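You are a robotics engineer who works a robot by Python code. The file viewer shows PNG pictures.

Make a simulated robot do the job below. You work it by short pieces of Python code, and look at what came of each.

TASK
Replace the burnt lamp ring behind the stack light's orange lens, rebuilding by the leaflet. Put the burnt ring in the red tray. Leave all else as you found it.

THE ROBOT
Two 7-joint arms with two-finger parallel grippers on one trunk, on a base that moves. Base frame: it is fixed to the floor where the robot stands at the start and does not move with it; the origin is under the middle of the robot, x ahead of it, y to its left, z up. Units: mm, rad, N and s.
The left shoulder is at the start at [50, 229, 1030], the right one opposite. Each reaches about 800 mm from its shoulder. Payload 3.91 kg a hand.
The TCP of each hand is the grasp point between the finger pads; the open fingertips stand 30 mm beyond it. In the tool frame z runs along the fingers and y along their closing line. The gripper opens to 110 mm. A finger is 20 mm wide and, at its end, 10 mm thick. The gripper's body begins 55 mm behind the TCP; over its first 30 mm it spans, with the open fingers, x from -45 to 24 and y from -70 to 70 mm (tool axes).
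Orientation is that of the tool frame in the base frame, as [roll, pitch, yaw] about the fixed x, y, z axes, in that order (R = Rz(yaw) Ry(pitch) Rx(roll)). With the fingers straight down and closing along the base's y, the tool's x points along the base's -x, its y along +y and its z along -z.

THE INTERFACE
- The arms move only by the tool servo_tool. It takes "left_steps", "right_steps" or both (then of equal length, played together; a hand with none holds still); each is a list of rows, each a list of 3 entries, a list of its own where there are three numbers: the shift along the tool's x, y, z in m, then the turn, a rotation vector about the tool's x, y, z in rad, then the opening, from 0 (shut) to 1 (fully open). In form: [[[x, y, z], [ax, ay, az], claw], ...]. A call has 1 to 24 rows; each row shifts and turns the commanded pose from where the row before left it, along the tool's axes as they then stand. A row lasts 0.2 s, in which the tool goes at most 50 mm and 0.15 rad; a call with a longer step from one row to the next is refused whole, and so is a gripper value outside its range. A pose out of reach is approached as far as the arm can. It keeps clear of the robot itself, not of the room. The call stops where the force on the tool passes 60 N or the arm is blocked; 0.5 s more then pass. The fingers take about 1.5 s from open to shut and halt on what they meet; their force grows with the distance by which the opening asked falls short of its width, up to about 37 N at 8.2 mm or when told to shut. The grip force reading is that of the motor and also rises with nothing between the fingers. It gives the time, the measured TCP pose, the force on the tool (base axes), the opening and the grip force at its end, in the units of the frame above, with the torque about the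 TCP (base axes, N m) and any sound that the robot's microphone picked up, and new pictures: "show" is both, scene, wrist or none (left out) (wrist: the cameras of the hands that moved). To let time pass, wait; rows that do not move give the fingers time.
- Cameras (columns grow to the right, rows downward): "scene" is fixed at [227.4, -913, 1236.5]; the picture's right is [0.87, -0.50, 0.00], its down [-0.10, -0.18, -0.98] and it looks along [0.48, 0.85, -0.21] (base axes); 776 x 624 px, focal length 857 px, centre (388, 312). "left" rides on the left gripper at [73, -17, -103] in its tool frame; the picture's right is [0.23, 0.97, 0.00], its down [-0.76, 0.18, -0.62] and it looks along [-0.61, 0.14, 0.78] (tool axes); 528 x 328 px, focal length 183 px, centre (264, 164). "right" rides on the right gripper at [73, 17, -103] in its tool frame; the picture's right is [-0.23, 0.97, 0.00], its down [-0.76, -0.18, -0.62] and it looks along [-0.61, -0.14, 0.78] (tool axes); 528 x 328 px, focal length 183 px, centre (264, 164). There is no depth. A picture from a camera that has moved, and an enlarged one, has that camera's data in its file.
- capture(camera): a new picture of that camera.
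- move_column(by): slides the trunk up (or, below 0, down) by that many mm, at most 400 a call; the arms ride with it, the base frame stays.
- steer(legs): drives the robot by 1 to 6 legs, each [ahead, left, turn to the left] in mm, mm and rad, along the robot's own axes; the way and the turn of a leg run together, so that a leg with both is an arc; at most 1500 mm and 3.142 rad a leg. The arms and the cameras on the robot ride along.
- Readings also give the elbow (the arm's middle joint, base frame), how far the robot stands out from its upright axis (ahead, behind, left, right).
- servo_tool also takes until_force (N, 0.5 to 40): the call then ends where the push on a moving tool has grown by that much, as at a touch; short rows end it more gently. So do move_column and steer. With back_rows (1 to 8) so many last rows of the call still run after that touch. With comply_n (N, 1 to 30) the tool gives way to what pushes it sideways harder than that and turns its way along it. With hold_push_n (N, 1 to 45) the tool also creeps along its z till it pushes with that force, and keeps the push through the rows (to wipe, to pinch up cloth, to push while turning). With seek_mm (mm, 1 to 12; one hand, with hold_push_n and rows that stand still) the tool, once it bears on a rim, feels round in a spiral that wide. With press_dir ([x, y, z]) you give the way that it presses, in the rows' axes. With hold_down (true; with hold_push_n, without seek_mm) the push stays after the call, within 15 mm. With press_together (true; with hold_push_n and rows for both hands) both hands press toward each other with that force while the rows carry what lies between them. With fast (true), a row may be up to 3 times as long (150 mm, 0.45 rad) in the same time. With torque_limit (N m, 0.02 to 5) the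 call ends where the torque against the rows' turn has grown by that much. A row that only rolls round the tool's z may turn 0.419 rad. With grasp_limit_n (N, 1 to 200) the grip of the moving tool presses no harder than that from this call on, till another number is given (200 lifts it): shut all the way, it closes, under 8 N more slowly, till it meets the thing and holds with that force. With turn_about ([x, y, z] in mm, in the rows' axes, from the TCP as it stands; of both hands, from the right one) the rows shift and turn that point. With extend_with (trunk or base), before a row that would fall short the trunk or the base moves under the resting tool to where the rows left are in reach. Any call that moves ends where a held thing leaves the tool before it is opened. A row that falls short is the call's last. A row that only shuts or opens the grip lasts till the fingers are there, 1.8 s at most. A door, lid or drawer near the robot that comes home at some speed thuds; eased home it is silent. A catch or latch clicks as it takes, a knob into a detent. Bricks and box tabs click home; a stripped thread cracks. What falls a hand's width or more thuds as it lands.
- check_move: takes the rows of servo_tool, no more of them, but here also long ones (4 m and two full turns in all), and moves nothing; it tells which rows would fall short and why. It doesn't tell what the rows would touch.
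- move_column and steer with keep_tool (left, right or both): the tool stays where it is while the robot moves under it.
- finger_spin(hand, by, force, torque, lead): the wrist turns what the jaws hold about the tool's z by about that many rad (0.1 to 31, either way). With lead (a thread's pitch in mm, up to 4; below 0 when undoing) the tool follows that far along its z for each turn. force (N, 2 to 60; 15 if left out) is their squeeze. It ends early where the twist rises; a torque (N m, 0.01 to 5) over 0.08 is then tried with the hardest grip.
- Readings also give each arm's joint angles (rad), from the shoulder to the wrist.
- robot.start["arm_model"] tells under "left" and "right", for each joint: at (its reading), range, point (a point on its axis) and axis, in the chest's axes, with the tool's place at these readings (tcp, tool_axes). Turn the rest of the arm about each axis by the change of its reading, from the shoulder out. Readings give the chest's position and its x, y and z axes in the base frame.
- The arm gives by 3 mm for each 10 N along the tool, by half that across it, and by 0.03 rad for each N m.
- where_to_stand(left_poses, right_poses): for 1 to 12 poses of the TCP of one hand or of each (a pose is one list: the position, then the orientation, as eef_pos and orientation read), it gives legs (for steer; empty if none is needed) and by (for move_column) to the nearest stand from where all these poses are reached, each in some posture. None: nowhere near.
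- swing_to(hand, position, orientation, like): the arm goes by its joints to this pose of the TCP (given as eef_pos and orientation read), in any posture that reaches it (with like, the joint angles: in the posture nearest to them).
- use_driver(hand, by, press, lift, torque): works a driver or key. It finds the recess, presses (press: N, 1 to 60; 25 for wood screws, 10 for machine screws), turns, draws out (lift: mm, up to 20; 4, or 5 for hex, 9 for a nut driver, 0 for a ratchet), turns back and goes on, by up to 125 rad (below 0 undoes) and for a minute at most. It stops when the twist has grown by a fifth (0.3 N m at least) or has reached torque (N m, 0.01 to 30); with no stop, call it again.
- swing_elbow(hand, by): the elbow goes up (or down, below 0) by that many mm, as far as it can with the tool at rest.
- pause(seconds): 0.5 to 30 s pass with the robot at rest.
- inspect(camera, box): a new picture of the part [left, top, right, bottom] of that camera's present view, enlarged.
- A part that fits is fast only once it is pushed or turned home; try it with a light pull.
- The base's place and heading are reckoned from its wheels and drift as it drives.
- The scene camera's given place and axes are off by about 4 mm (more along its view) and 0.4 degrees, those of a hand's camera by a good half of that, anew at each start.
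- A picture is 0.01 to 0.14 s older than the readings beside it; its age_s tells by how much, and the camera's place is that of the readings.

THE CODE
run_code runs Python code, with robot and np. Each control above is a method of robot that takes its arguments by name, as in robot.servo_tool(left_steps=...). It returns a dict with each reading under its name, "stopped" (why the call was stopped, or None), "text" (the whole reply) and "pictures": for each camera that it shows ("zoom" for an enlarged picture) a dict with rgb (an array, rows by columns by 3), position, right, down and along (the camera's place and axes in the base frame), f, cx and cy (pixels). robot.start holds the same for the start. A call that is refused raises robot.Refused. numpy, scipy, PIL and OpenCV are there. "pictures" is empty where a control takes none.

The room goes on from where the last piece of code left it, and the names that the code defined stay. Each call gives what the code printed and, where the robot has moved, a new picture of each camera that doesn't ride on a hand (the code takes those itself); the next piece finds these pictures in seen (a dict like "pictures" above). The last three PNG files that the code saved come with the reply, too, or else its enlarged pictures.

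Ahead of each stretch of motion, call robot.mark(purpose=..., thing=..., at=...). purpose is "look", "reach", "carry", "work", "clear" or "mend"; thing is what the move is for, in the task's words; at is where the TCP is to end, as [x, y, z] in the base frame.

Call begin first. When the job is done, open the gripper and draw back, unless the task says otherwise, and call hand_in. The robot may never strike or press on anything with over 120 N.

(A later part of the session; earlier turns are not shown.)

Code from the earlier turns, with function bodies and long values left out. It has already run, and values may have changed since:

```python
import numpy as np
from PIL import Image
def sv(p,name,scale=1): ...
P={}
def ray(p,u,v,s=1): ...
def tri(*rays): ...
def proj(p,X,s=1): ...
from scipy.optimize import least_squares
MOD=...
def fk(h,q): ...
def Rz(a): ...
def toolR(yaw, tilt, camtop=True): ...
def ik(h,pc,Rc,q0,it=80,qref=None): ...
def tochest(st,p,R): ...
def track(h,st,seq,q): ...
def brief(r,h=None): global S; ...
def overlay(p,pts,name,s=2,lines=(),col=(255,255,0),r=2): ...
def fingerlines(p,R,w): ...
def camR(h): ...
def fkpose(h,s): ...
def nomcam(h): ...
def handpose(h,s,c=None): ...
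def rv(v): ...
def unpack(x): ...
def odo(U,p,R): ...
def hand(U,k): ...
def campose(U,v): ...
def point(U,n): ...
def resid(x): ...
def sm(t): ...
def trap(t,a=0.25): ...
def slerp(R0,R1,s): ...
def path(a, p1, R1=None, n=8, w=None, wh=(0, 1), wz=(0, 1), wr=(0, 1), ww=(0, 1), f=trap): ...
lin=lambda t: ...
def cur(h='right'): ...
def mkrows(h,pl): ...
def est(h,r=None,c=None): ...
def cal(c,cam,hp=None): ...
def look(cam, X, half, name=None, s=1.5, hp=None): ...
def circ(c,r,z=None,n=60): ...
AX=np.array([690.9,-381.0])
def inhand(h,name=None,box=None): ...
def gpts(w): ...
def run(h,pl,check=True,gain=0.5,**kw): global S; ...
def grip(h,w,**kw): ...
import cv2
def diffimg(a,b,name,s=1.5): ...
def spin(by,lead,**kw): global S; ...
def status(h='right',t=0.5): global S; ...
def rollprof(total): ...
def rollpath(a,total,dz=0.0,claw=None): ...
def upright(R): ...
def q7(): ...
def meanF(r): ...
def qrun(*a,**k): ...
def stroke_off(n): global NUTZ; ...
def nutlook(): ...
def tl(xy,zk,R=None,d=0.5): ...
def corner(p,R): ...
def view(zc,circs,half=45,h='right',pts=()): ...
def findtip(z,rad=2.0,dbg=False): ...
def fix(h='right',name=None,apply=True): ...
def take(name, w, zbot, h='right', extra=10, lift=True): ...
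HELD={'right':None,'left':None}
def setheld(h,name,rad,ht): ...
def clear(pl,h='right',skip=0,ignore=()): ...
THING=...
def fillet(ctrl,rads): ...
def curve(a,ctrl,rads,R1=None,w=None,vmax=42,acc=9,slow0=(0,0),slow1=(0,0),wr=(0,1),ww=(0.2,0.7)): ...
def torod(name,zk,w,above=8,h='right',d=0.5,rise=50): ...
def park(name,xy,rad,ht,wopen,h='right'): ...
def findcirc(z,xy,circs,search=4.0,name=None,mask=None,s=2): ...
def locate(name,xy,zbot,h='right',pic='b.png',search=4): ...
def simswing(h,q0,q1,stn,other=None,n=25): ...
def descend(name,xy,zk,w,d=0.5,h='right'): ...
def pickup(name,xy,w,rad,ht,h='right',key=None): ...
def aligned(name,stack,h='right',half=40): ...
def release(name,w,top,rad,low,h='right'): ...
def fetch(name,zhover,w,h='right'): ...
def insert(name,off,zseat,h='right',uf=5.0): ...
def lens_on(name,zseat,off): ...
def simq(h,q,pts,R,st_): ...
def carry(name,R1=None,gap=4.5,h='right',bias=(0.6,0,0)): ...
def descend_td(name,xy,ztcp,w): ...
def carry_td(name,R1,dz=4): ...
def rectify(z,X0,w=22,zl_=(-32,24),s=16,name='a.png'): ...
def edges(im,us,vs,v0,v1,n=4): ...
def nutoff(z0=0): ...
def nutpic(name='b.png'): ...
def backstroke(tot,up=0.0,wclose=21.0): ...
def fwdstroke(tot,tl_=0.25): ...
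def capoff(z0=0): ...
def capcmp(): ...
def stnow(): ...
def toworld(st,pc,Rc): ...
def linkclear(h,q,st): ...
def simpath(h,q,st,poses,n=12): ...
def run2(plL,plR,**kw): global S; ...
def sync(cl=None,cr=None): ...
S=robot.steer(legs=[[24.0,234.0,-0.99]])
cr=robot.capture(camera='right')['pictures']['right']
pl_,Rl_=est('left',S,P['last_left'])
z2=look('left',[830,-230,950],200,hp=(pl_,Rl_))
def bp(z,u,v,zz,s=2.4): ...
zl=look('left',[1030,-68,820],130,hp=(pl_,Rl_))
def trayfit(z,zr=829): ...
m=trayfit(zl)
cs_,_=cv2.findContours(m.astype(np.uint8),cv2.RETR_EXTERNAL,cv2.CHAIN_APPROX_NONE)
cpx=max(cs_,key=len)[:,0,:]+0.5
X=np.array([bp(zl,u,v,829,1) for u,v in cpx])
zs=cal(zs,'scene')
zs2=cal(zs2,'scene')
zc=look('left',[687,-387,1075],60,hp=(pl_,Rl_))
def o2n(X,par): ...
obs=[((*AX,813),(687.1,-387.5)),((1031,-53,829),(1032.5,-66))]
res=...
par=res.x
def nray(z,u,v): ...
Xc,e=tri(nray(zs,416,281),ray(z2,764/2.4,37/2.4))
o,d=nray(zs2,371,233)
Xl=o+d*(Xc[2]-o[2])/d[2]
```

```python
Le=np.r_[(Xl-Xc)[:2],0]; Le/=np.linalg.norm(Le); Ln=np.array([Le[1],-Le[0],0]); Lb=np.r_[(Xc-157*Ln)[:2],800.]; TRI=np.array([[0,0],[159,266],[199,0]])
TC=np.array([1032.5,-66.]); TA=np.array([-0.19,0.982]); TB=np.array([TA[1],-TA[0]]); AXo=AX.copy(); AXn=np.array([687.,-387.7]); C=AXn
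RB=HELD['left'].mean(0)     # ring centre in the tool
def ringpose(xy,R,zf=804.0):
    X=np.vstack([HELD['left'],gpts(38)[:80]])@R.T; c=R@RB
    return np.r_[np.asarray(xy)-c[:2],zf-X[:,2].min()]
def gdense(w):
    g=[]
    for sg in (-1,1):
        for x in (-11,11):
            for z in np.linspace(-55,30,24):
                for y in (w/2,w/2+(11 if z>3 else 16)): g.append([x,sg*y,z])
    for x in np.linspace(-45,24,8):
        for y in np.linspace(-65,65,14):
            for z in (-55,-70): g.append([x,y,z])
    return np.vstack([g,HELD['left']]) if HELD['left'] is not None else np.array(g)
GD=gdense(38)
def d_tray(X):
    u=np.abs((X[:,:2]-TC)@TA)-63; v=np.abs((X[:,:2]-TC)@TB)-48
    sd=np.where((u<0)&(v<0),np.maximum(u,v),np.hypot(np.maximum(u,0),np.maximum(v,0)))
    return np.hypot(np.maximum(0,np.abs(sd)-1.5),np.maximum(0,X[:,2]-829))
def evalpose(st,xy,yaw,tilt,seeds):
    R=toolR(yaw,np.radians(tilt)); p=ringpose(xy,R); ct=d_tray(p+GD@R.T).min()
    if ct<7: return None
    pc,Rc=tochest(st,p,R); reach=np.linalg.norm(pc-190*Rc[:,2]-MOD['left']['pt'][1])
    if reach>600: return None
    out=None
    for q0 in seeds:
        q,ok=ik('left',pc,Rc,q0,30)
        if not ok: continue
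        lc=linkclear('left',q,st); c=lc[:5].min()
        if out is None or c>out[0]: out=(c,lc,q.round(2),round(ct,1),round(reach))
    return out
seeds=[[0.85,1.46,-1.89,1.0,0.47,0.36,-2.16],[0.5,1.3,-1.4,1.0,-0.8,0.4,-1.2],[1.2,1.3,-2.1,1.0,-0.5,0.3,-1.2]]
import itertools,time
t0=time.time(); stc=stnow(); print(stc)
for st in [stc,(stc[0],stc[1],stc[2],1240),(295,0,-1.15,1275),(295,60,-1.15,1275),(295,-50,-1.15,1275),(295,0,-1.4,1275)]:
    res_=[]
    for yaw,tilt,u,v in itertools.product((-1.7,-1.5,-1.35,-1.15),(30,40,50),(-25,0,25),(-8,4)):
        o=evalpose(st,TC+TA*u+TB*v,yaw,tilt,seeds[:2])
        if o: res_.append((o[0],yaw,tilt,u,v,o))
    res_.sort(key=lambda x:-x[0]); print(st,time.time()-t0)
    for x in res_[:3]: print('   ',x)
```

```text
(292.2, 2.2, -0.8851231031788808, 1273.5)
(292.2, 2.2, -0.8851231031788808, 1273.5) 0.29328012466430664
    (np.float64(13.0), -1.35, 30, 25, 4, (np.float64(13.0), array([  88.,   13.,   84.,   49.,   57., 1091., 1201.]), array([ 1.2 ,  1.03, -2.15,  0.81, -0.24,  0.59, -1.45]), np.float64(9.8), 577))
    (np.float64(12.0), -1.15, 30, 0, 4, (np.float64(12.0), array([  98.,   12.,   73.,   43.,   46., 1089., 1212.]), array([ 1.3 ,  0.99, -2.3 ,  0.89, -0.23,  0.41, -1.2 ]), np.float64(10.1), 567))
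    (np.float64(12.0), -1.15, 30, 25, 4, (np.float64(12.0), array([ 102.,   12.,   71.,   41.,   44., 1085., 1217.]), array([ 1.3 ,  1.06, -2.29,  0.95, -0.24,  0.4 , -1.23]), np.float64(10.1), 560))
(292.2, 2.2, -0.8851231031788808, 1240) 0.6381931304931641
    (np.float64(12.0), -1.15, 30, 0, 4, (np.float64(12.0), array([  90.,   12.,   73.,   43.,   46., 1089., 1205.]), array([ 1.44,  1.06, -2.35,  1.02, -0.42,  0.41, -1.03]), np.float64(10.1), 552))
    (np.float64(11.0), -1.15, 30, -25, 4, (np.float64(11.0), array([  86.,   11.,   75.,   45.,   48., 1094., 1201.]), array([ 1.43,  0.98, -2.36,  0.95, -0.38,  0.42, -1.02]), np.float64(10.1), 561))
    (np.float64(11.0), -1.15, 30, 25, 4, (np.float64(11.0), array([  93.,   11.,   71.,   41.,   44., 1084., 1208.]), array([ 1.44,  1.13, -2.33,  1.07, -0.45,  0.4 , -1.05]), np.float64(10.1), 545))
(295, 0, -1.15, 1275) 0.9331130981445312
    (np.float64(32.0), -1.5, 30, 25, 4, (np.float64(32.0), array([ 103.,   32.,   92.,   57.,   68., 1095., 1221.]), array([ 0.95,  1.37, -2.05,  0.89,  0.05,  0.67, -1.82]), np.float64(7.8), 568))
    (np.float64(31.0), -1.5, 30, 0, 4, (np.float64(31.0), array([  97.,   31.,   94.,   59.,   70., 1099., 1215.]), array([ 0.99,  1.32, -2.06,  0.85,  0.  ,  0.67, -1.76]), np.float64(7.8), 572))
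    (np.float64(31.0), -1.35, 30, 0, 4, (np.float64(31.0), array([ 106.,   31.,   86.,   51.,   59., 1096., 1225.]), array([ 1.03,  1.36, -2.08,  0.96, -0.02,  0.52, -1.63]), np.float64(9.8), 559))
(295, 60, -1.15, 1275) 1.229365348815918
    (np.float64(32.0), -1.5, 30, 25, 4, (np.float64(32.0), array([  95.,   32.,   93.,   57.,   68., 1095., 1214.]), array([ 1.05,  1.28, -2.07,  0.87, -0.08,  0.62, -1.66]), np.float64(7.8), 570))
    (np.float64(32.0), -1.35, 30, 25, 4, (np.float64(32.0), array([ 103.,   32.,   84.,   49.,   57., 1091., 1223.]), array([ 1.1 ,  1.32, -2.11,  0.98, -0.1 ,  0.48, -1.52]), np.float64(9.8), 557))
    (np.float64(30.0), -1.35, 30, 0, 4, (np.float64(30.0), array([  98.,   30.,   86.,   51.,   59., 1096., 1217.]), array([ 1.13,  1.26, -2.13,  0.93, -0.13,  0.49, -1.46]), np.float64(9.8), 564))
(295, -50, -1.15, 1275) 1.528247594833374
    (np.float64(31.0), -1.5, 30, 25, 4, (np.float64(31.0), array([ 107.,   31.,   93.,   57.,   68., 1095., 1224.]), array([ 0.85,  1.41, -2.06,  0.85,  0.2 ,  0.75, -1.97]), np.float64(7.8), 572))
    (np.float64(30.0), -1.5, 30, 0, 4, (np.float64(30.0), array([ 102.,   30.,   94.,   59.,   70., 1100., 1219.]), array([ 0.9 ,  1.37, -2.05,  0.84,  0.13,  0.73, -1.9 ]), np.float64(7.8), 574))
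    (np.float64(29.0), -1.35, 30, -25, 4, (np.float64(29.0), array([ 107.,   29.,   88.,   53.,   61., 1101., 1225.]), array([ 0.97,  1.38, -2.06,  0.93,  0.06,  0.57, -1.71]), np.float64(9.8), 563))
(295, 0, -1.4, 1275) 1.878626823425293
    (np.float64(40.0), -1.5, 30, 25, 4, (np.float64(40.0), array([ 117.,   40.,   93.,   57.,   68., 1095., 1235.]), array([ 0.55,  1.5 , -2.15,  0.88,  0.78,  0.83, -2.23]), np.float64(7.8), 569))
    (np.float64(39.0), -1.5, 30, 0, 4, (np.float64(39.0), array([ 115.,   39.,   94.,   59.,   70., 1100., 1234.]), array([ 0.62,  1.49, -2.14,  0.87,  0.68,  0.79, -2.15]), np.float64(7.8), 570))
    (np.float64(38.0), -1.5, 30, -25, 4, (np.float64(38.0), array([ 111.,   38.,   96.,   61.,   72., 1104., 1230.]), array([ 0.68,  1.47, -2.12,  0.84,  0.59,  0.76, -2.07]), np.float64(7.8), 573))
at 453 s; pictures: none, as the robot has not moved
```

```python
crc=cal(cr,'right'); print(proj(crc,np.array([[-91,-356,0],[-200,-300,0],[-100,-500,0],[0,-550,0.]]))*2.6)
qL=S['left_joint angles']
for hd in (-1.25,-1.35):
  st=(295,4,hd,1273.5); p0,R0,_,_=fk('left',np.array(qL)); p0,R0=toworld(st,p0,R0); print(hd,p0.round(0))
  for yaw,tilt,u,v in [(-1.4,40,5,0),(-1.4,35,10,0),(-1.42,32,12,2)]:
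    Rt=toolR(yaw,np.radians(tilt)); pt=ringpose(TC+TA*u+TB*v,Rt); print(' ',yaw,tilt,u,v,'tray',d_tray(pt+GD@Rt.T).min().round(1), evalpose(st,TC+TA*u+TB*v,yaw,tilt,seeds))
    q=simpath('left',qL,st,[(p0,R0),(np.r_[pt[:2],1110],Rt),(np.r_[pt[:2],920],Rt),(pt,Rt)])
```

```text
[[ 881.90215309  -80.16241354]
 [ 948.94014931 -108.63322007]
 [ 844.39458402 -167.83359154]
 [ 782.60936639 -138.0606648 ]]
-1.25 [ 916. -123. 1193.]
  -1.4 40 5 0 tray 11.3 (np.float64(21.0), array([ 101.,   21.,   81.,   46.,   55., 1090., 1219.]), array([ 0.65,  1.43, -1.94,  0.92,  0.66,  0.71, -2.2 ]), np.float64(11.3), 564)
    [1029.  -49. 1110.] True [ 0.91  2.07 -1.4   1.46 -0.51  0.81 -1.2 ] worst [246. 184. 140. 106.  84.] end [ 246.  184.  148.  110.  106. 1090. 1356.]
    [1029.  -49.  920.] True [ 1.28  1.74 -2.18  1.21  0.01  0.6  -1.79] worst [155.  63.  94.  59.  68.] end [ 155.   63.   94.   59.   68. 1090. 1272.]
    [1029.  -49.  835.] True [ 1.06  1.37 -2.52  0.92  0.9   0.77 -2.3 ] worst [105.  24.  81.  47.  55.] end [ 105.   24.   81.   47.   55. 1090. 1224.]
  -1.4 35 10 0 tray 11.4 (np.float64(30.0), array([ 111.,   30.,   82.,   48.,   56., 1090., 1230.]), array([ 0.77,  1.46, -2.  ,  0.97,  0.47,  0.63, -2.06]), np.float64(11.4), 558)
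    [1028.  -47. 1110.] True [ 0.8   2.07 -1.32  1.45 -0.56  0.83 -1.13] worst [255. 195. 142. 109.  84.] end [ 255.  195.  151.  113.  109. 1090. 1369.]
    [1028.  -47.  920.] True [ 1.07  1.73 -1.97  1.23 -0.13  0.57 -1.64] worst [163.  69.  95.  60.  69.] end [ 163.   69.   95.   60.   69. 1090. 1281.]
    [1028.  -47.  837.] True [ 0.95  1.45 -2.24  0.97  0.55  0.64 -2.1 ] worst [113.  31.  82.  47.  56.] end [ 113.   31.   82.   47.   56. 1090. 1232.]
  -1.42 32 12 2 tray 10.0 (np.float64(35.0), array([ 113.,   35.,   86.,   51.,   60., 1093., 1232.]), array([ 0.84,  1.46, -2.05,  0.96,  0.33,  0.62, -1.96]), np.float64(10.0), 559)
    [1030.  -45. 1110.] True [ 0.74  2.06 -1.27  1.43 -0.59  0.87 -1.11] worst [257. 201. 145. 112.  84.] end [ 257.  201.  155.  117.  114. 1093. 1372.]
    [1030.  -45.  920.] True [ 0.93  1.71 -1.84  1.21 -0.22  0.59 -1.56] worst [166.  75.  99.  63.  73.] end [ 166.   75.   99.   63.   73. 1093. 1284.]
    [1030.  -45.  839.] True [ 0.83  1.46 -2.04  0.96  0.33  0.62 -1.96] worst [113.  35.  86.  51.  60.] end [ 113.   35.   86.   51.   60. 1093. 1232.]
-1.35 [ 900. -185. 1193.]
  -1.4 40 5 0 tray 11.3 (np.float64(23.0), array([ 105.,   23.,   81.,   46.,   55., 1090., 1224.]), array([ 0.47,  1.46, -1.97,  0.92,  0.94,  0.82, -2.33]), np.float64(11.3), 565)
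    [1029.  -49. 1110.] True [ 1.04  2.19 -1.55  1.45 -0.48  0.84 -1.25] worst [248. 184. 136. 104.  77.] end [ 248.  184.  148.  110.  106. 1090. 1357.]
    [1029.  -49.  920.] True [ 1.58  1.93 -2.36  1.2  -0.21  0.64 -1.69] worst [144.  55.  94.  59.  68.] end [ 144.   55.   94.   59.   68. 1090. 1258.]
    [1029.  -49.  835.] True [ 0.89  1.42 -2.54  0.91  1.11  0.88 -2.38] worst [105.  23.  81.  47.  55.] end [ 105.   23.   81.   47.   55. 1090. 1224.]
  -1.4 35 10 0 tray 11.4 (np.float64(32.0), array([ 117.,   32.,   82.,   48.,   56., 1090., 1236.]), array([ 0.56,  1.5 , -1.99,  0.96,  0.77,  0.72, -2.22]), np.float64(11.4), 559)
    [1028.  -47. 1110.] True [ 0.93  2.18 -1.49  1.45 -0.52  0.86 -1.19] worst [260. 195. 139. 107.  76.] end [ 260.  195.  151.  113.  109. 1090. 1371.]
    [1028.  -47.  920.] True [ 1.4   1.89 -2.25  1.22 -0.23  0.61 -1.61] worst [159.  66.  95.  60.  69.] end [ 159.   66.   95.   60.   69. 1090. 1275.]
    [1028.  -47.  837.] True [ 1.01  1.47 -2.54  0.96  0.9   0.76 -2.27] worst [118.  32.  83.  48.  56.] end [ 118.   32.   83.   48.   56. 1090. 1237.]
  -1.42 32 12 2 tray 10.0 (np.float64(37.0), array([ 120.,   37.,   86.,   51.,   60., 1093., 1240.]), array([ 0.77,  1.51, -2.2 ,  0.96,  0.67,  0.7 , -2.15]), np.float64(10.0), 560)
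    [1030.  -45. 1110.] True [ 0.88  2.17 -1.46  1.42 -0.54  0.89 -1.18] worst [263. 201. 141. 109.  77.] end [ 263.  201.  155.  117.  114. 1093. 1376.]
    [1030.  -45.  920.] True [ 1.28  1.85 -2.18  1.21 -0.24  0.62 -1.59] worst [165.  73.  99.  63.  73.] end [ 165.   73.   99.   63.   73. 1093. 1283.]
    [1030.  -45.  839.] True [ 1.05  1.49 -2.54  0.96  0.75  0.72 -2.18] worst [121.  37.  86.  51.  60.] end [ 121.   37.   86.   51.   60. 1093. 1241.]
at 453 s; pictures: none, as the robot has not moved
```

```python
Rt=toolR(-1.42,np.radians(32)); pt=ringpose(TC+TA*12+TB*2,Rt)
robot.mark(purpose='carry',thing=THING['burnt'],at=list(map(float,pt)))
S=robot.steer(legs=[[0.0,0.0,-0.37]]); sync()
sv(P['last_left'],'a.png',2.4)
```

```text
left [ 911.5 -133.  1192.4] [ 3.138 -0.697 -1.466] [0.712, 2.309, -1.049, 1.927, -0.578, 0.679, -0.836] elbow [720.3, 208.6, 1429.3] w 28.7 16.9 F [0.0, -0.9, -0.2]
right [ 194.3 -435.1 1228.5] [ 3.141e+00  3.000e-03 -2.503e+00] [1.874, 0.958, -1.449, 1.983, 1.89, -1.833, -0.824] elbow [-87.3, -363.0, 1335.6] w 28.2 0.0 F [0.5, -0.4, 0.3]
t 454.8 None [292.5, 2.4, 1273.5] [291.9, 0.3, -1.262] [448.0, 295.0, 627.0, 534.0] None
at 455 s; pictures: scene, a.png
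```

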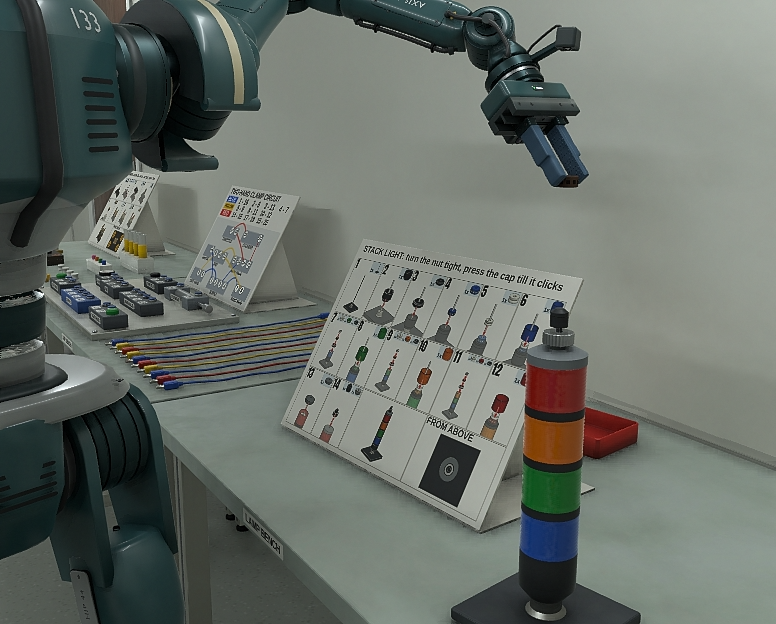

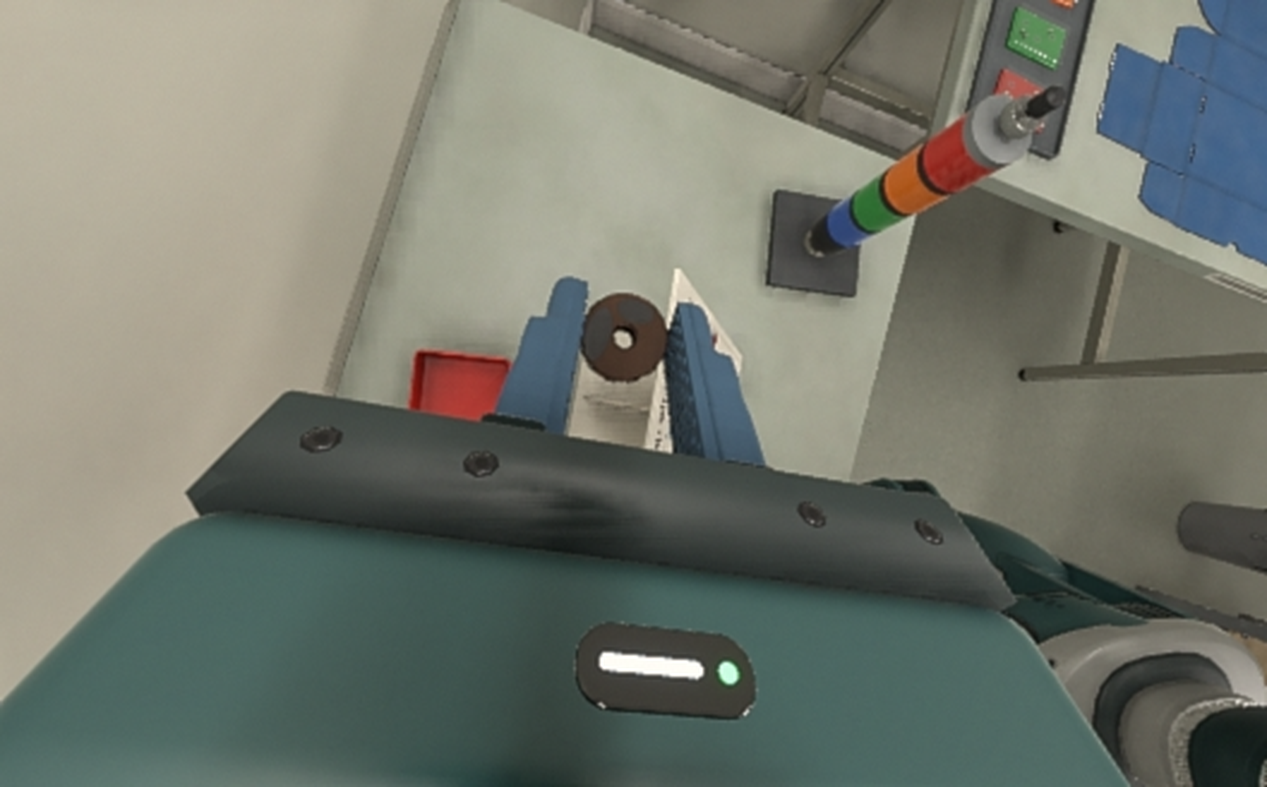

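```python
pl_,Rl_=est('left',S,P['last_left']); full=cal(P['last_left'],'left',(pl_,Rl_))
print('leaf corner',bp(full,679,269,1064.7).round(1),'edge',bp(full,652,448,1064.7).round(1),'light',bp(full,815,242,813).round(1),'tray corner',bp(full,414,350,829).round(1),(TC-TA*64+TB*49).round(1))
zl=look('left',[900,-200,900],260,hp=(pl_,Rl_))
overlay(zl,[Xc,Xc+Le*100,[*AXn,813]]+[np.r_[TC+TA*s1*64+TB*s2*49,829] for s1,s2 in ((-1,-1),(-1,1))],'a.png',2.4,[])
st=stnow(); a=cur('left')
q=simpath('left',S['left_joint angles'],st,[a[:2],(np.r_[pt[:2],1130],Rt),(np.r_[pt[:2],930],Rt),(pt,Rt)])
pl=curve(a,[np.r_[pt[:2],1160],np.r_[pt[:2],950]],[(110,110)],Rt,vmax=36,acc=7,wr=(0.1,0.7)); pl+=[pl[-1]]
print(len(pl)); clear(pl,'left'); print(robot.check_move(left_steps=mkrows('left',pl))['text'])
```

```text
leaf corner [ 883.4 -211.9 1064.7] edge [ 869.6 -104.6 1064.7] light [ 685.2 -391.2  813. ] tray corner [1092.7 -123.4  829. ] [1092.8 -119.5]
    [1030.  -45. 1130.] True [ 0.75  2.09 -1.25  1.41 -0.58  0.92 -1.11] worst [265. 216. 151. 122.  87.] end [ 265.  216.  169.  131.  126. 1093. 1380.]
    [1030.  -45.  930.] True [ 0.97  1.75 -1.86  1.22 -0.24  0.61 -1.54] worst [172.  79. 100.  65.  74.] end [ 172.   79.  100.   65.   74. 1093. 1289.]
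    [1030.  -45.  839.] True [ 0.88  1.46 -2.13  0.95  0.41  0.64 -2.  ] worst [114.  34.  86.  51.  60.] end [ 114.   34.   86.   51.   60. 1093. 1233.]
16
clearance {'light': 298.5, 'leaf': 77.8, 'table': 115.4, 'parts': 1000000000.0}
every row is in reach
at 455 s; pictures: scene, a.png
```

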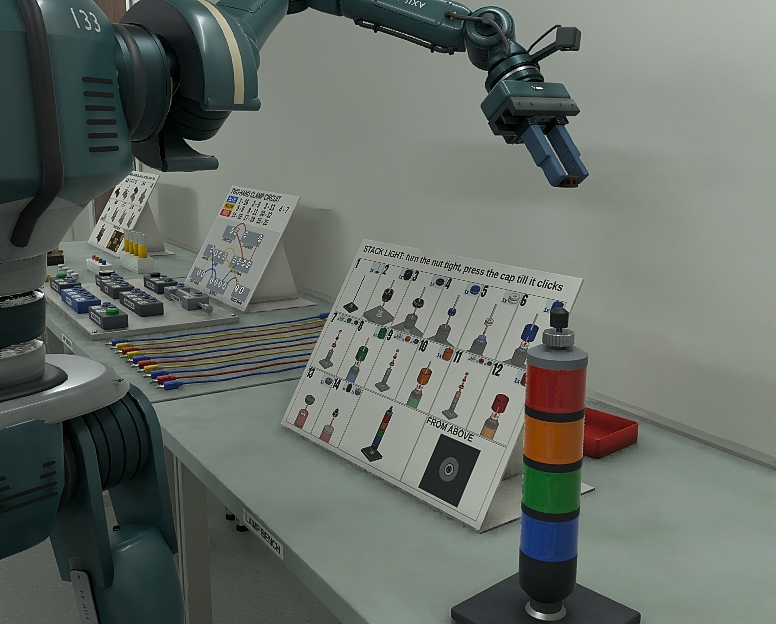

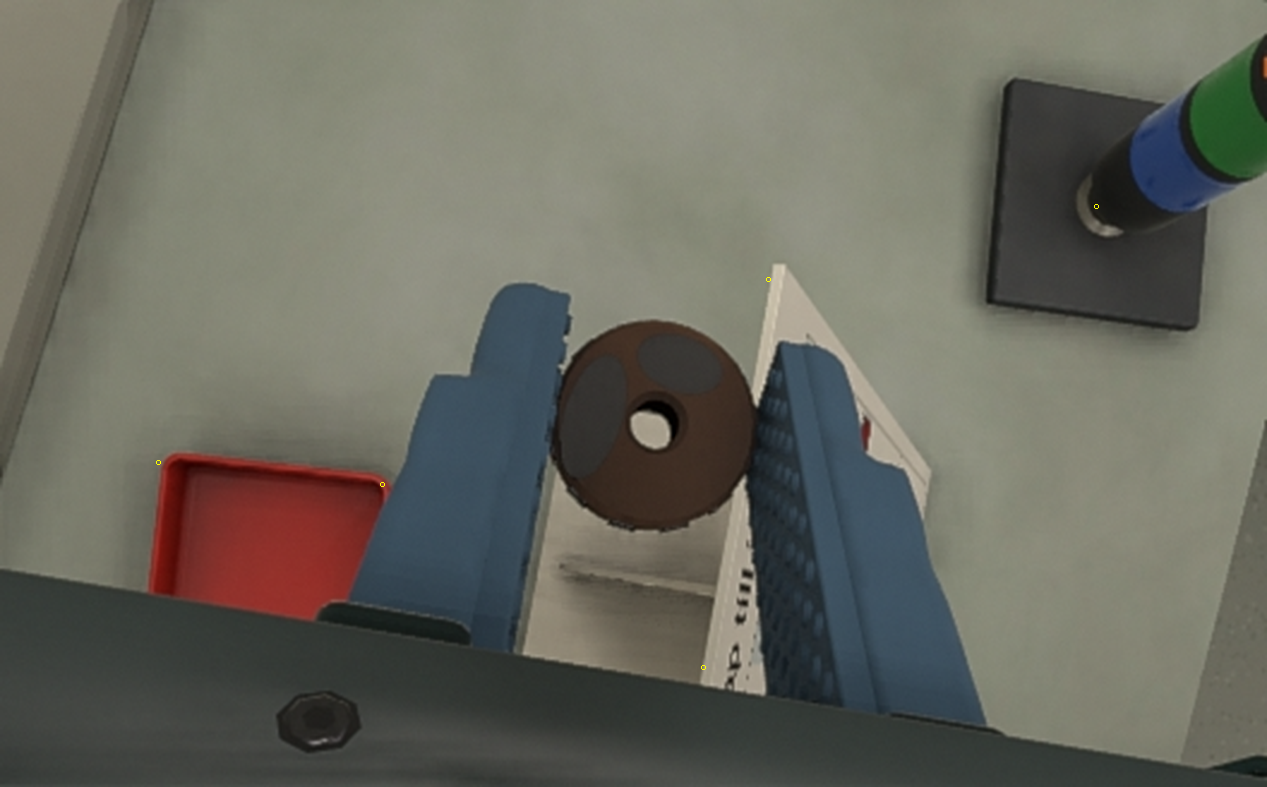

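```python
sh=np.array([-2.5,-4.5,0]); Lb=Lb+sh; Xc=Xc+sh; Xl=Xl+sh; TC=TC+sh[:2]; AXn=AXn+sh[:2]
pt=ringpose(TC+TA*12+TB*2,Rt)
robot.mark(purpose='carry',thing=THING['burnt'],at=list(map(float,pt)))
a=cur('left'); pl=curve(a,[np.r_[pt[:2],1160],np.r_[pt[:2],950]],[(110,110)],Rt,vmax=36,acc=7,wr=(0.1,0.7)); pl+=[pl[-1]]
r=run('left',pl)
st=stnow(); print(S['left_elbow'],linkclear('left',np.array(S['left_joint angles']),st))
q=simpath('left',S['left_joint angles'],st,[cur('left')[:2],(pt,Rt)])
pl_,Rl_=est('left',S,P['last_left']); zl=look('left',[*TC,820],150,hp=(pl_,Rl_))
overlay(zl,[np.r_[TC+TA*s1*64+TB*s2*49,829] for s1,s2 in ((-1,-1),(-1,1),(1,1),(1,-1))]+[[*TC,803]],'a.png',2.4,[])
```

```text
t=458.2 stop= p=[1027.9  -49.9  950.1] dp=[0.1 0.  0.1] dR=[-0.0032 -0.0013 -0.0031] F=[-0.8, -0.4, 0.7] T=[0.02, -0.01, -0.02] w=28.7 g=17.3 chest=[292.2, 2.2, 1273.5] q=[0.935, 1.798, -1.765, 1.278, -0.337, 0.62, -1.456] {'stops so far': 1}
[806.6, 156.3, 1301.0] [ 183.   91.  102.   67.   77. 1090. 1301.]
    [1028.  -50.  839.] True [ 0.88  1.47 -2.12  0.96  0.39  0.62 -1.99] worst [115.  35.  86.  51.  60.] end [ 115.   35.   86.   51.   60. 1091. 1234.]
at 458 s; pictures: scene, a.png
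```

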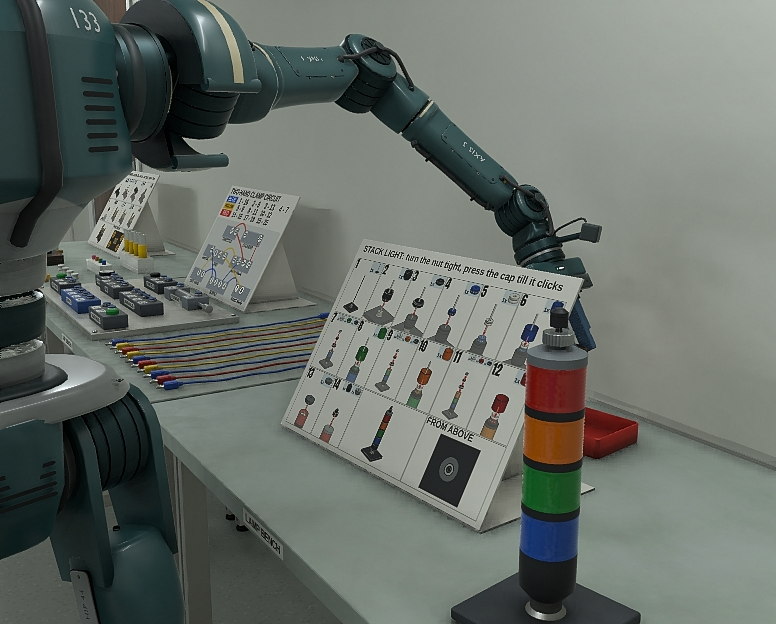

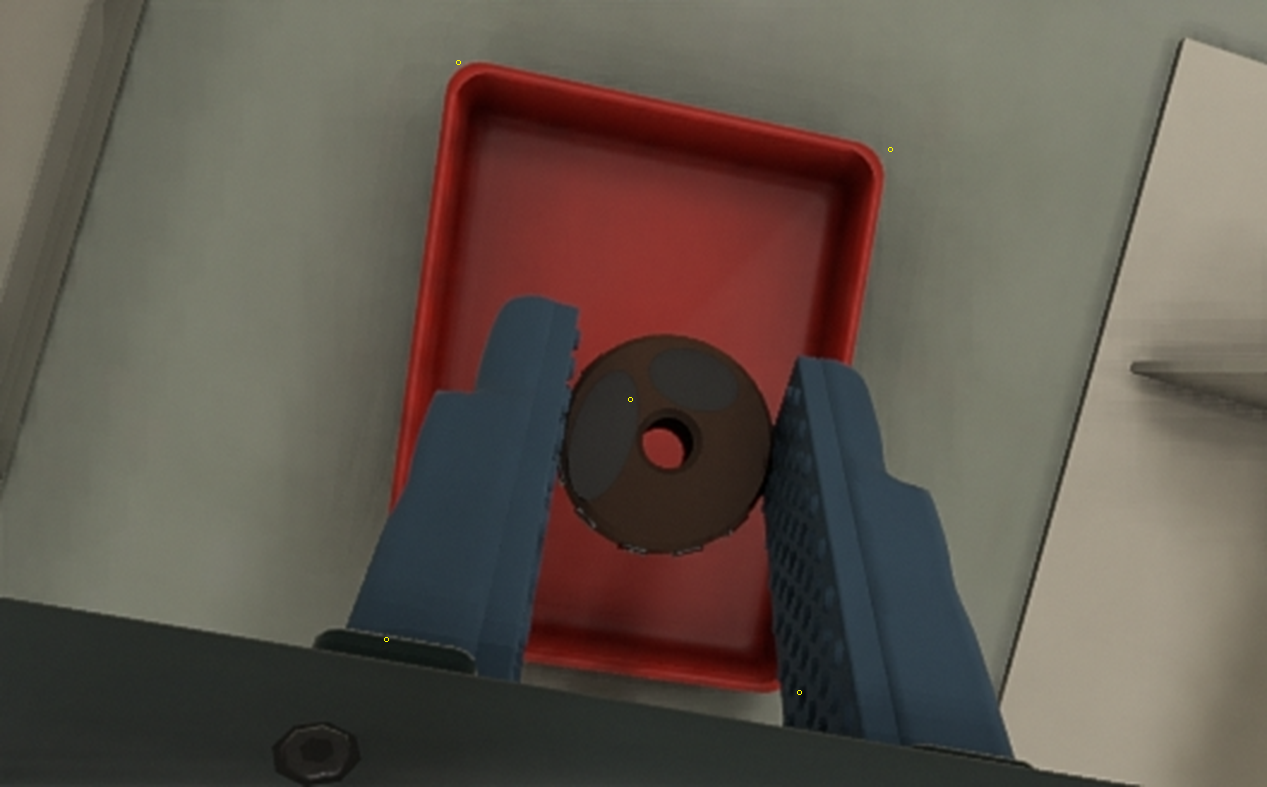

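```python
a=cur('left'); pl=path(a,np.r_[pt[:2],853],Rt,n=7)
r=run('left',pl)
st=stnow(); lc=linkclear('left',np.array(S['left_joint angles']),st); print(S['left_elbow'],lc)
assert r['stopped'] is None and lc[:5].min()>25 and np.linalg.norm(r['left_ft_force'])<3
a=cur('left')
r=run('left',[(np.r_[a[0][:2],z],a[1],a[2]) for z in (849,845,842.5,840.5,839,837.5,836,834.5,833)],until_force=2.5)
pl_,Rl_=est('left',S,P['last_left']); print('ring low',(pl_+HELD['left']@Rl_.T)[:,2].min().round(1),linkclear('left',np.array(S['left_joint angles']),stnow()))
zl=look('left',[*TC,815],95,'a.png',2.2,hp=(pl_,Rl_))
```

```text
t=460.2 stop= p=[1028.9  -51.3  853.1] dp=[ 1.1 -1.3  0.1] dR=[ 0.0007 -0.0037  0.0037] F=[0.0, 1.4, -0.4] T=[-0.01, -0.02, -0.01] w=28.7 g=17.0 chest=[292.1, 2.2, 1273.5] q=[0.915, 1.52, -2.082, 1.023, 0.271, 0.595, -1.915] {'stops so far': 1}
[827.7, 99.0, 1247.5] [ 126.   41.   88.   53.   62. 1090. 1246.]
t=462.3 stop=stopped in row 8 (left hand): the force on the tool changed by as much as was asked; the c p=[1027.3  -49.8  837.9] dp=[-1.1  0.8  4.9] dR=[ 0.0013 -0.0007 -0.0004] F=[-0.2, -0.1, 0.1] T=[-0.03, 0.02, -0.02] w=28.7 g=17.5 chest=[292.2, 2.2, 1273.4] q=[0.853, 1.47, -2.086, 0.972, 0.377, 0.614, -1.983] {'stops so far': 1}
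ring low 803.3 [ 115.   34.   85.   50.   59. 1090. 1234.]
at 462 s; pictures: scene, a.png
```

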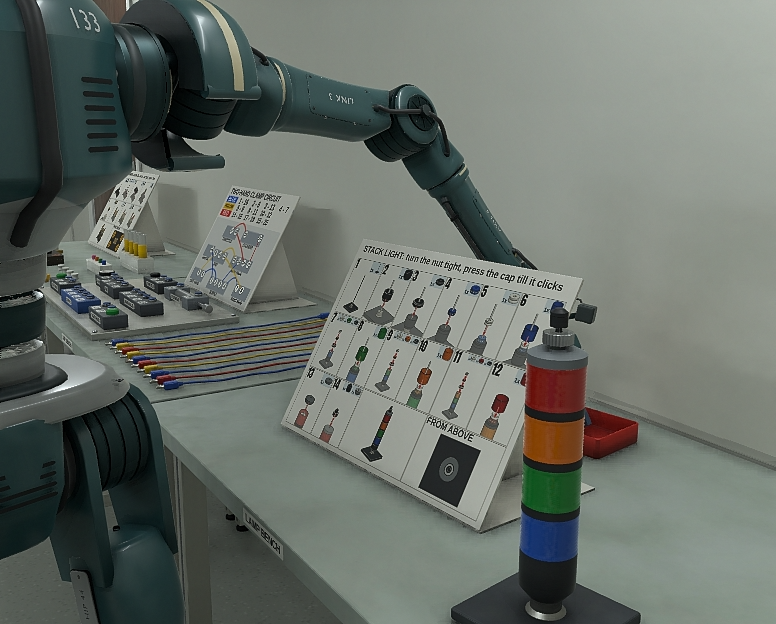

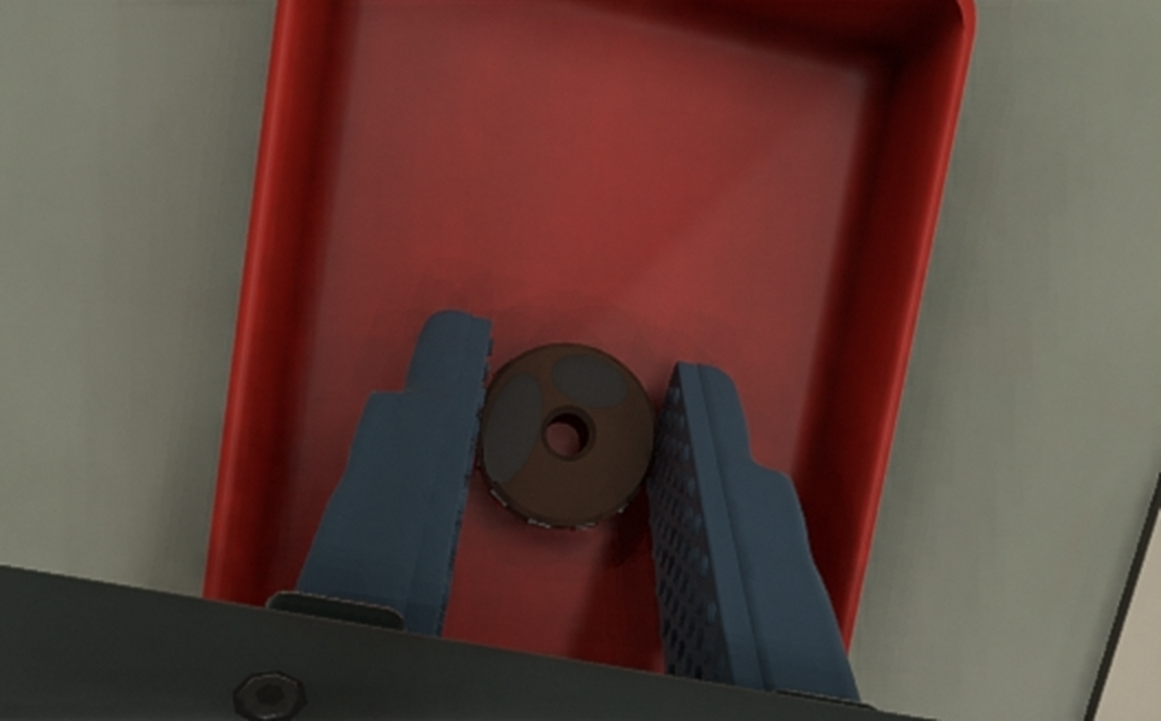

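```python
pe=np.array([950.,-30,1220])
robot.mark(purpose='clear',thing=THING['burnt'],at=list(map(float,pe)))
r=grip('left',40,gain=0.0); assert r['left_width']>36
HELD['left']=None
a=cur('left'); plL=curve(a,[np.r_[a[0][:2],1200],pe],[(70,60)],w=100,vmax=38,acc=8,slow0=(14,9),ww=(0.4,0.9)); plL+=[plL[-1]]
b=cur('right'); plR=[(b[0],b[1],b[2]+(100/110-b[2])*float(np.clip((i/len(plL)-0.4)/0.5,0,1))) for i in range(1,len(plL)+1)]
m=clear(plL,'left'); print(len(plL), min(d_tray(p+gdense(c*110)@R.T).min() for p,R,c in plL))
t=robot.check_move(left_steps=mkrows('left',plL),right_steps=mkrows('right',plR))['text']; print(t)
assert 'every row is in reach' in t and m['leaf']>40
r=run2(plL,plR)
pl_,Rl_=est('left',S,P['last_left']); sv(P['last_left'],'a.png',2.4)
zl=look('left',[*TC,815],130,'b.png',2.0,hp=(pl_,Rl_))
```

```text
t=462.8 stop= p=[1027.3  -50.1  838.1] dp=[ 0.1 -0.3  0.2] dR=[-0.0006 -0.0001 -0.    ] F=[0.5, 0.2, 0.4] T=[0.03, -0.01, -0.01] w=40.0 g=0.1 chest=[292.2, 2.2, 1273.5] q=[0.855, 1.47, -2.086, 0.972, 0.377, 0.614, -1.983] {'left_mean force': [-0.1, -0.11, 0.06], 'stops so far': 1}
clearance {'light': 350.9, 'leaf': 60.8, 'table': 8.5, 'parts': 1000000000.0}
19 12.454304963348529
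every row is in reach
left [ 952.3  -31.2 1219.9] [ 3.141 -0.553 -1.419] [0.813, 2.403, -1.134, 1.724, -0.611, 1.007, -0.929] elbow [689.6, 235.6, 1428.6] w 99.6 0.0 F [0.0, -0.1, 0.6]
right [ 193.7 -436.2 1228. ] [ 3.141e+00  1.000e-03 -2.503e+00] [1.873, 0.958, -1.449, 1.983, 1.888, -1.833, -0.824] elbow [-87.1, -362.9, 1333.3] w 99.6 0.1 F [0.0, -1.1, -0.6]
t 467.2 None [292.2, 1.6, 1273.7] [291.8, 0.3, -1.262] [453.0, 295.0, 690.0, 535.0] None
at 467 s; pictures: scene, a.png, b.png
```

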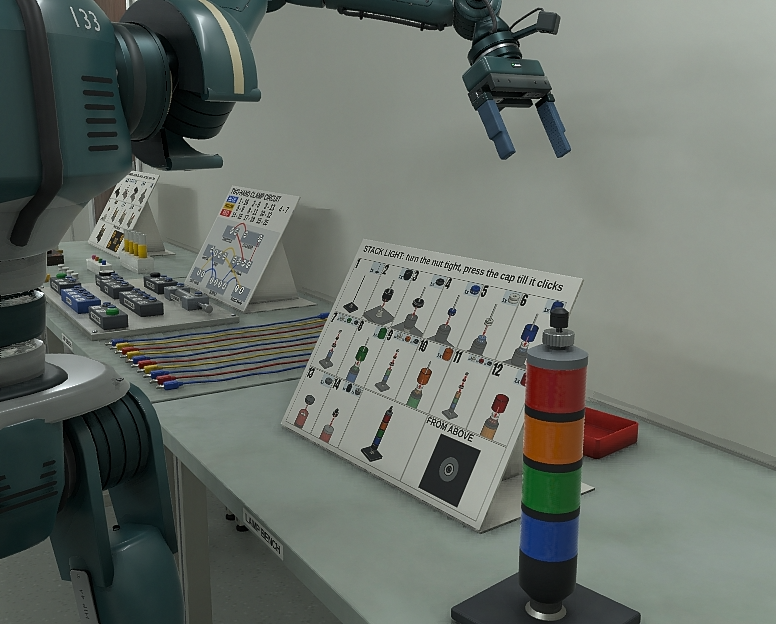

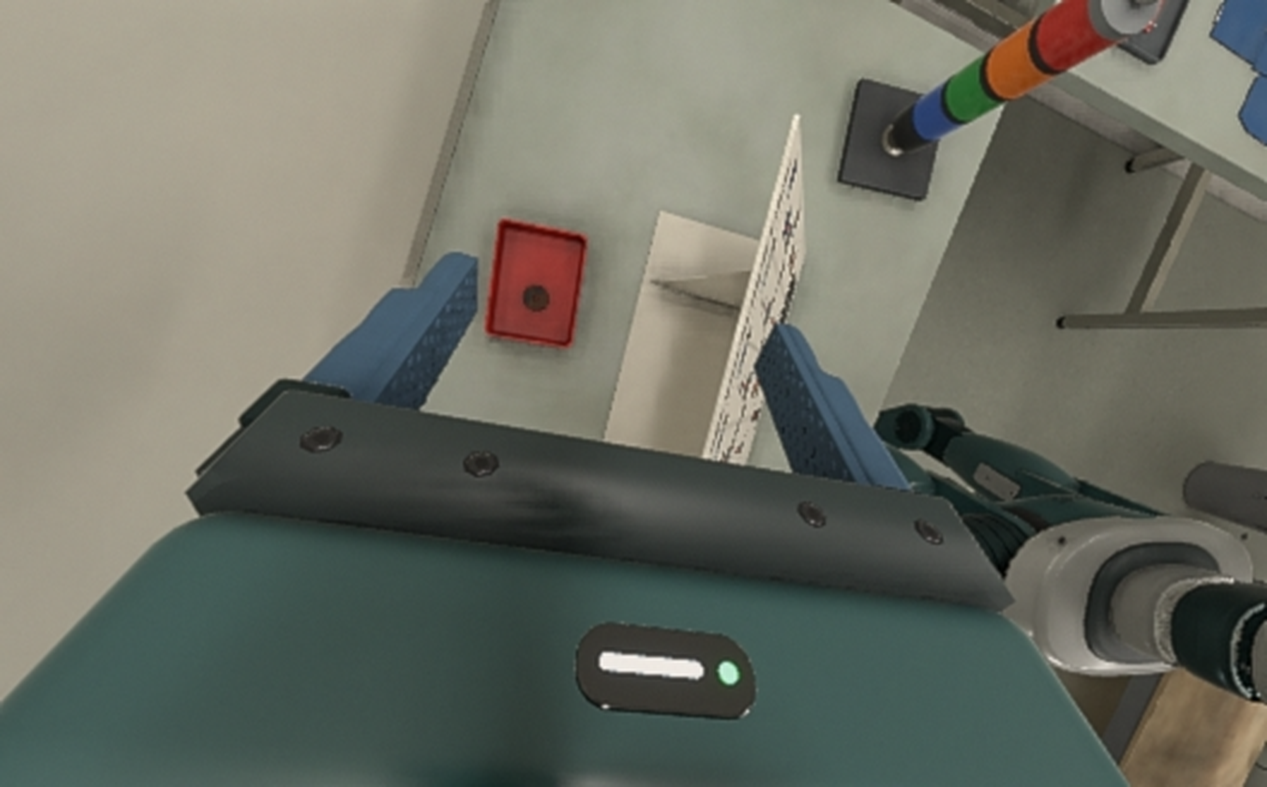

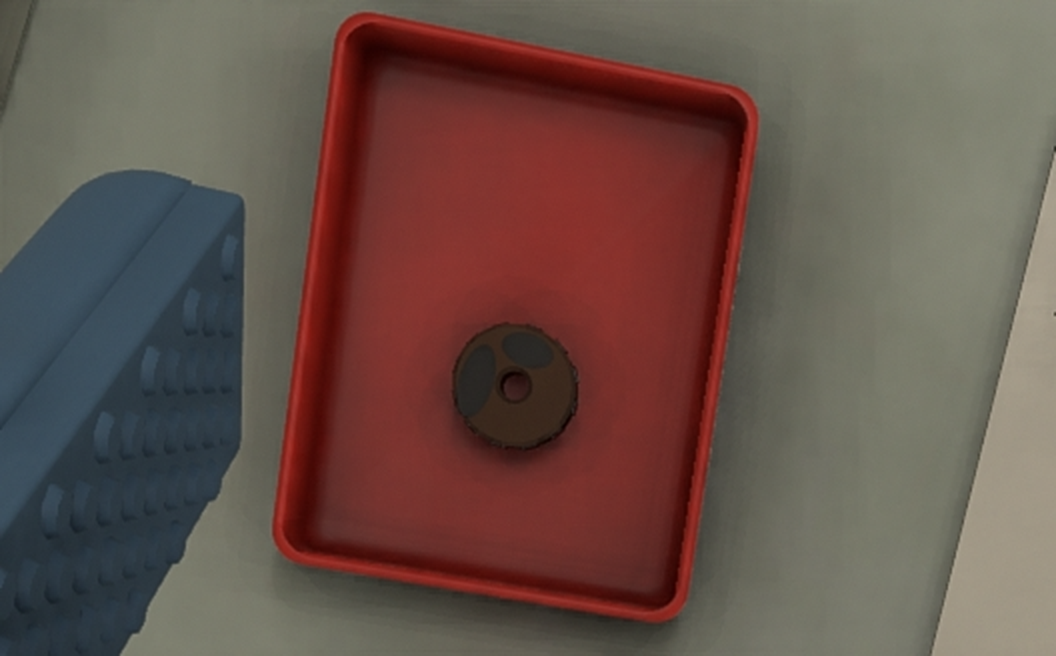

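```python
s1=robot.capture(camera='scene')['pictures']['scene']
A=np.asarray(P['s0']['rgb']);B=np.asarray(s1['rgb'])
Image.fromarray(np.hstack([A,B])).save('b.png')
diffimg(P['s0'],s1,'c.png',1.5)
capcmp()
```

```text
at 467 s; pictures: b.png, c.png, a.png
```

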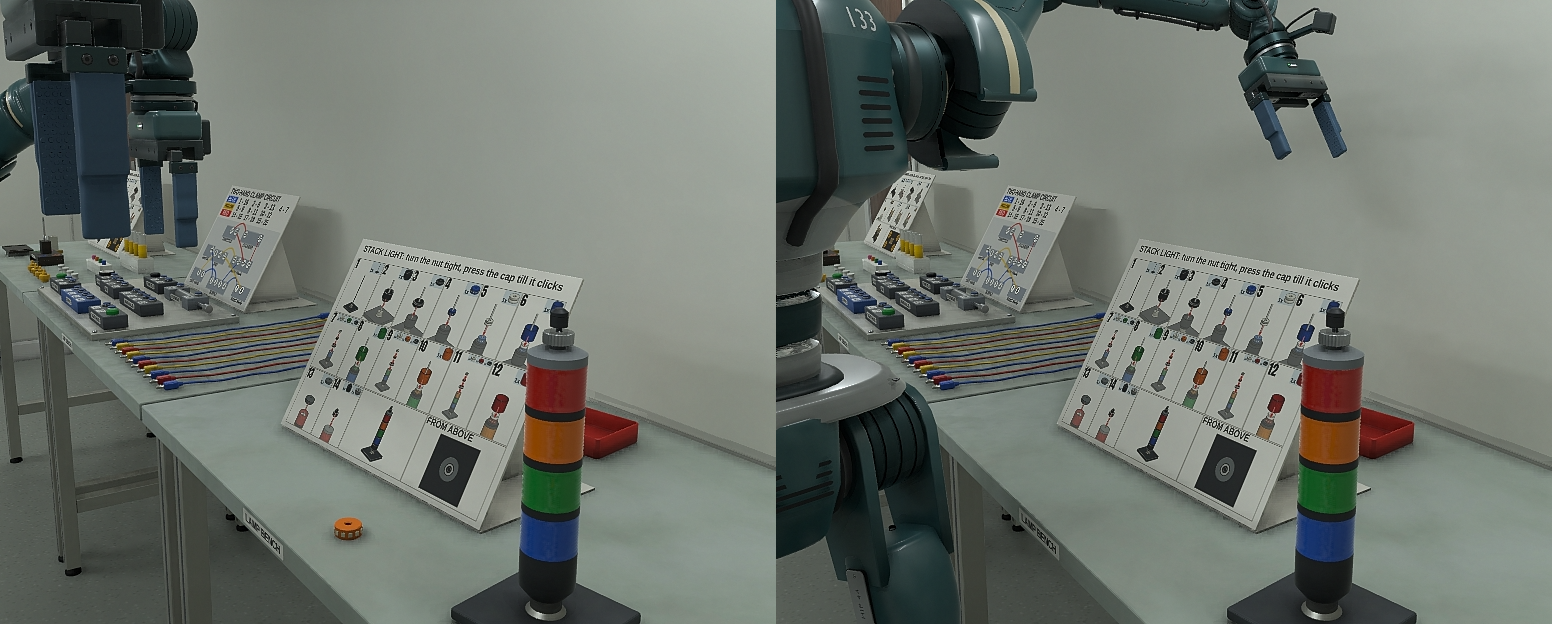

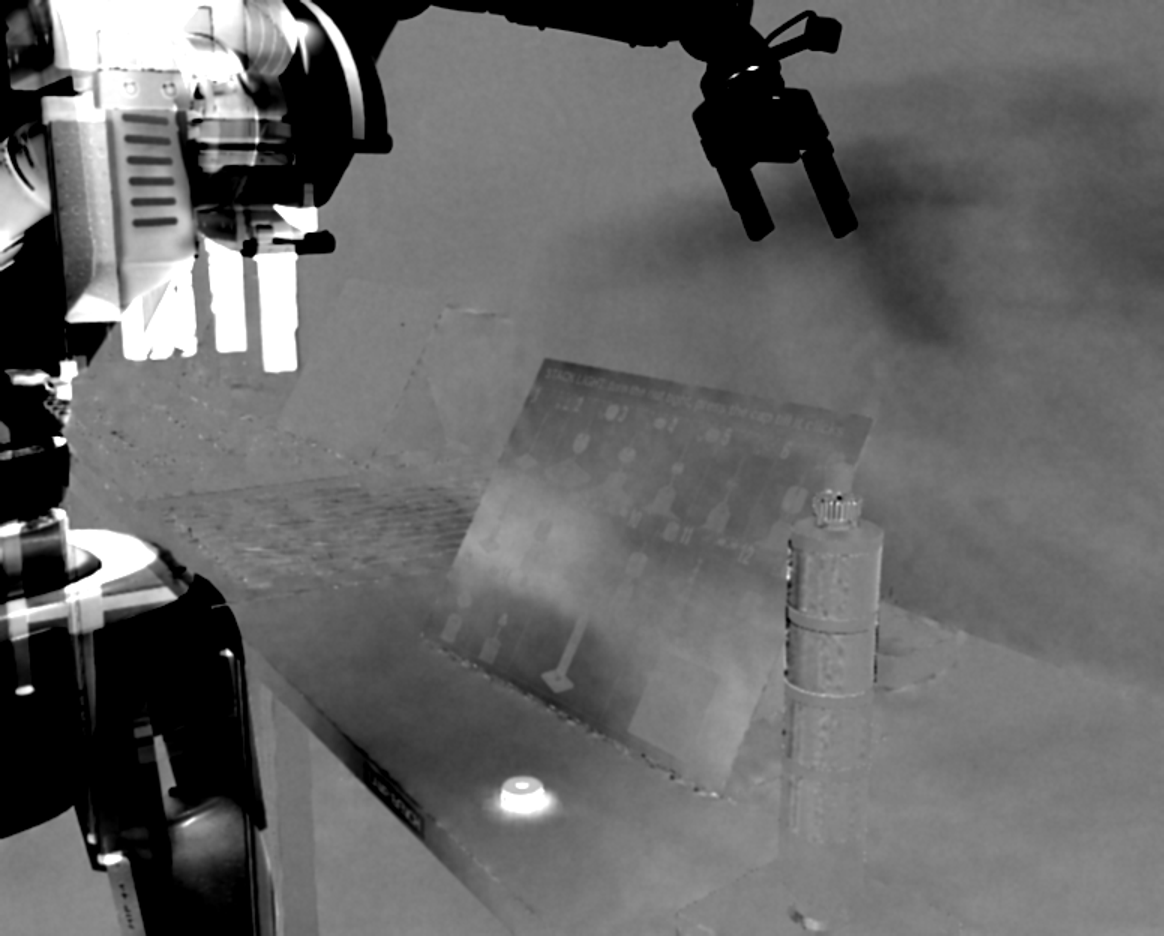

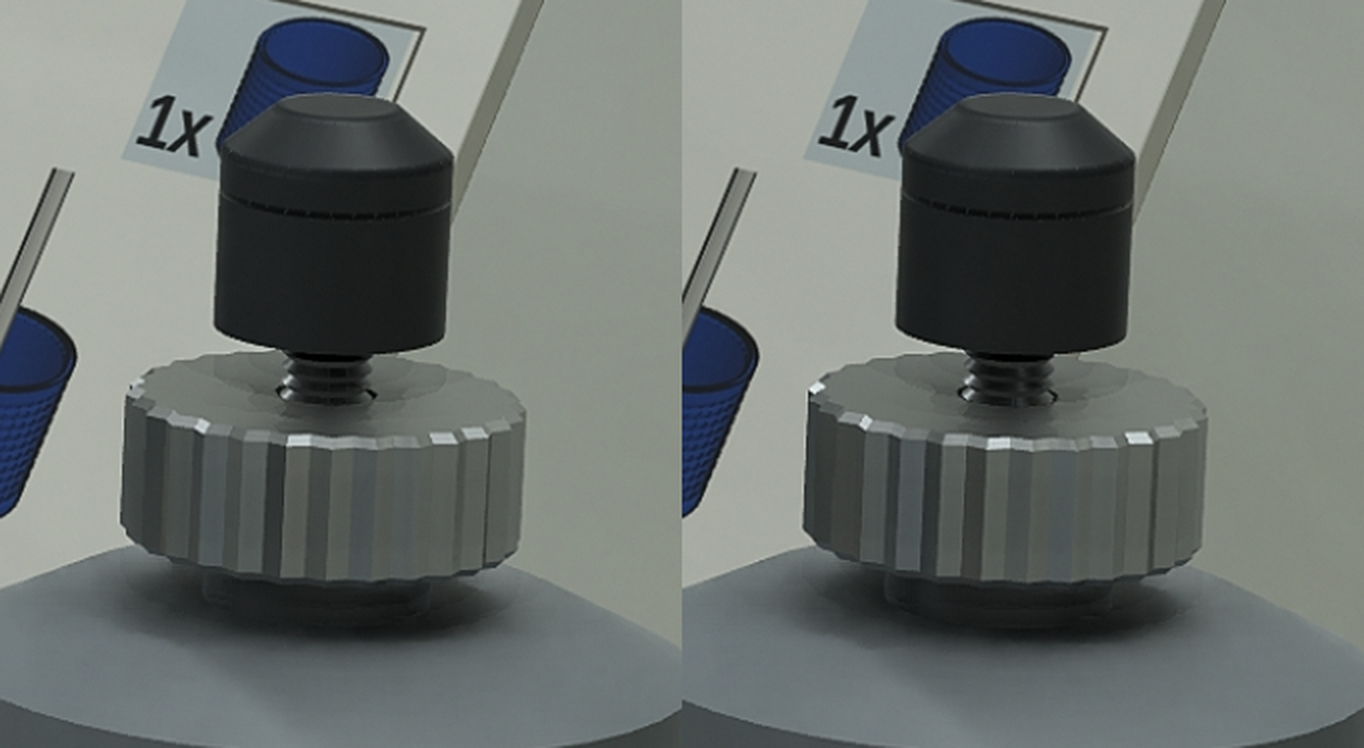

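Request:
hand_in()

```text
Handed in.
```

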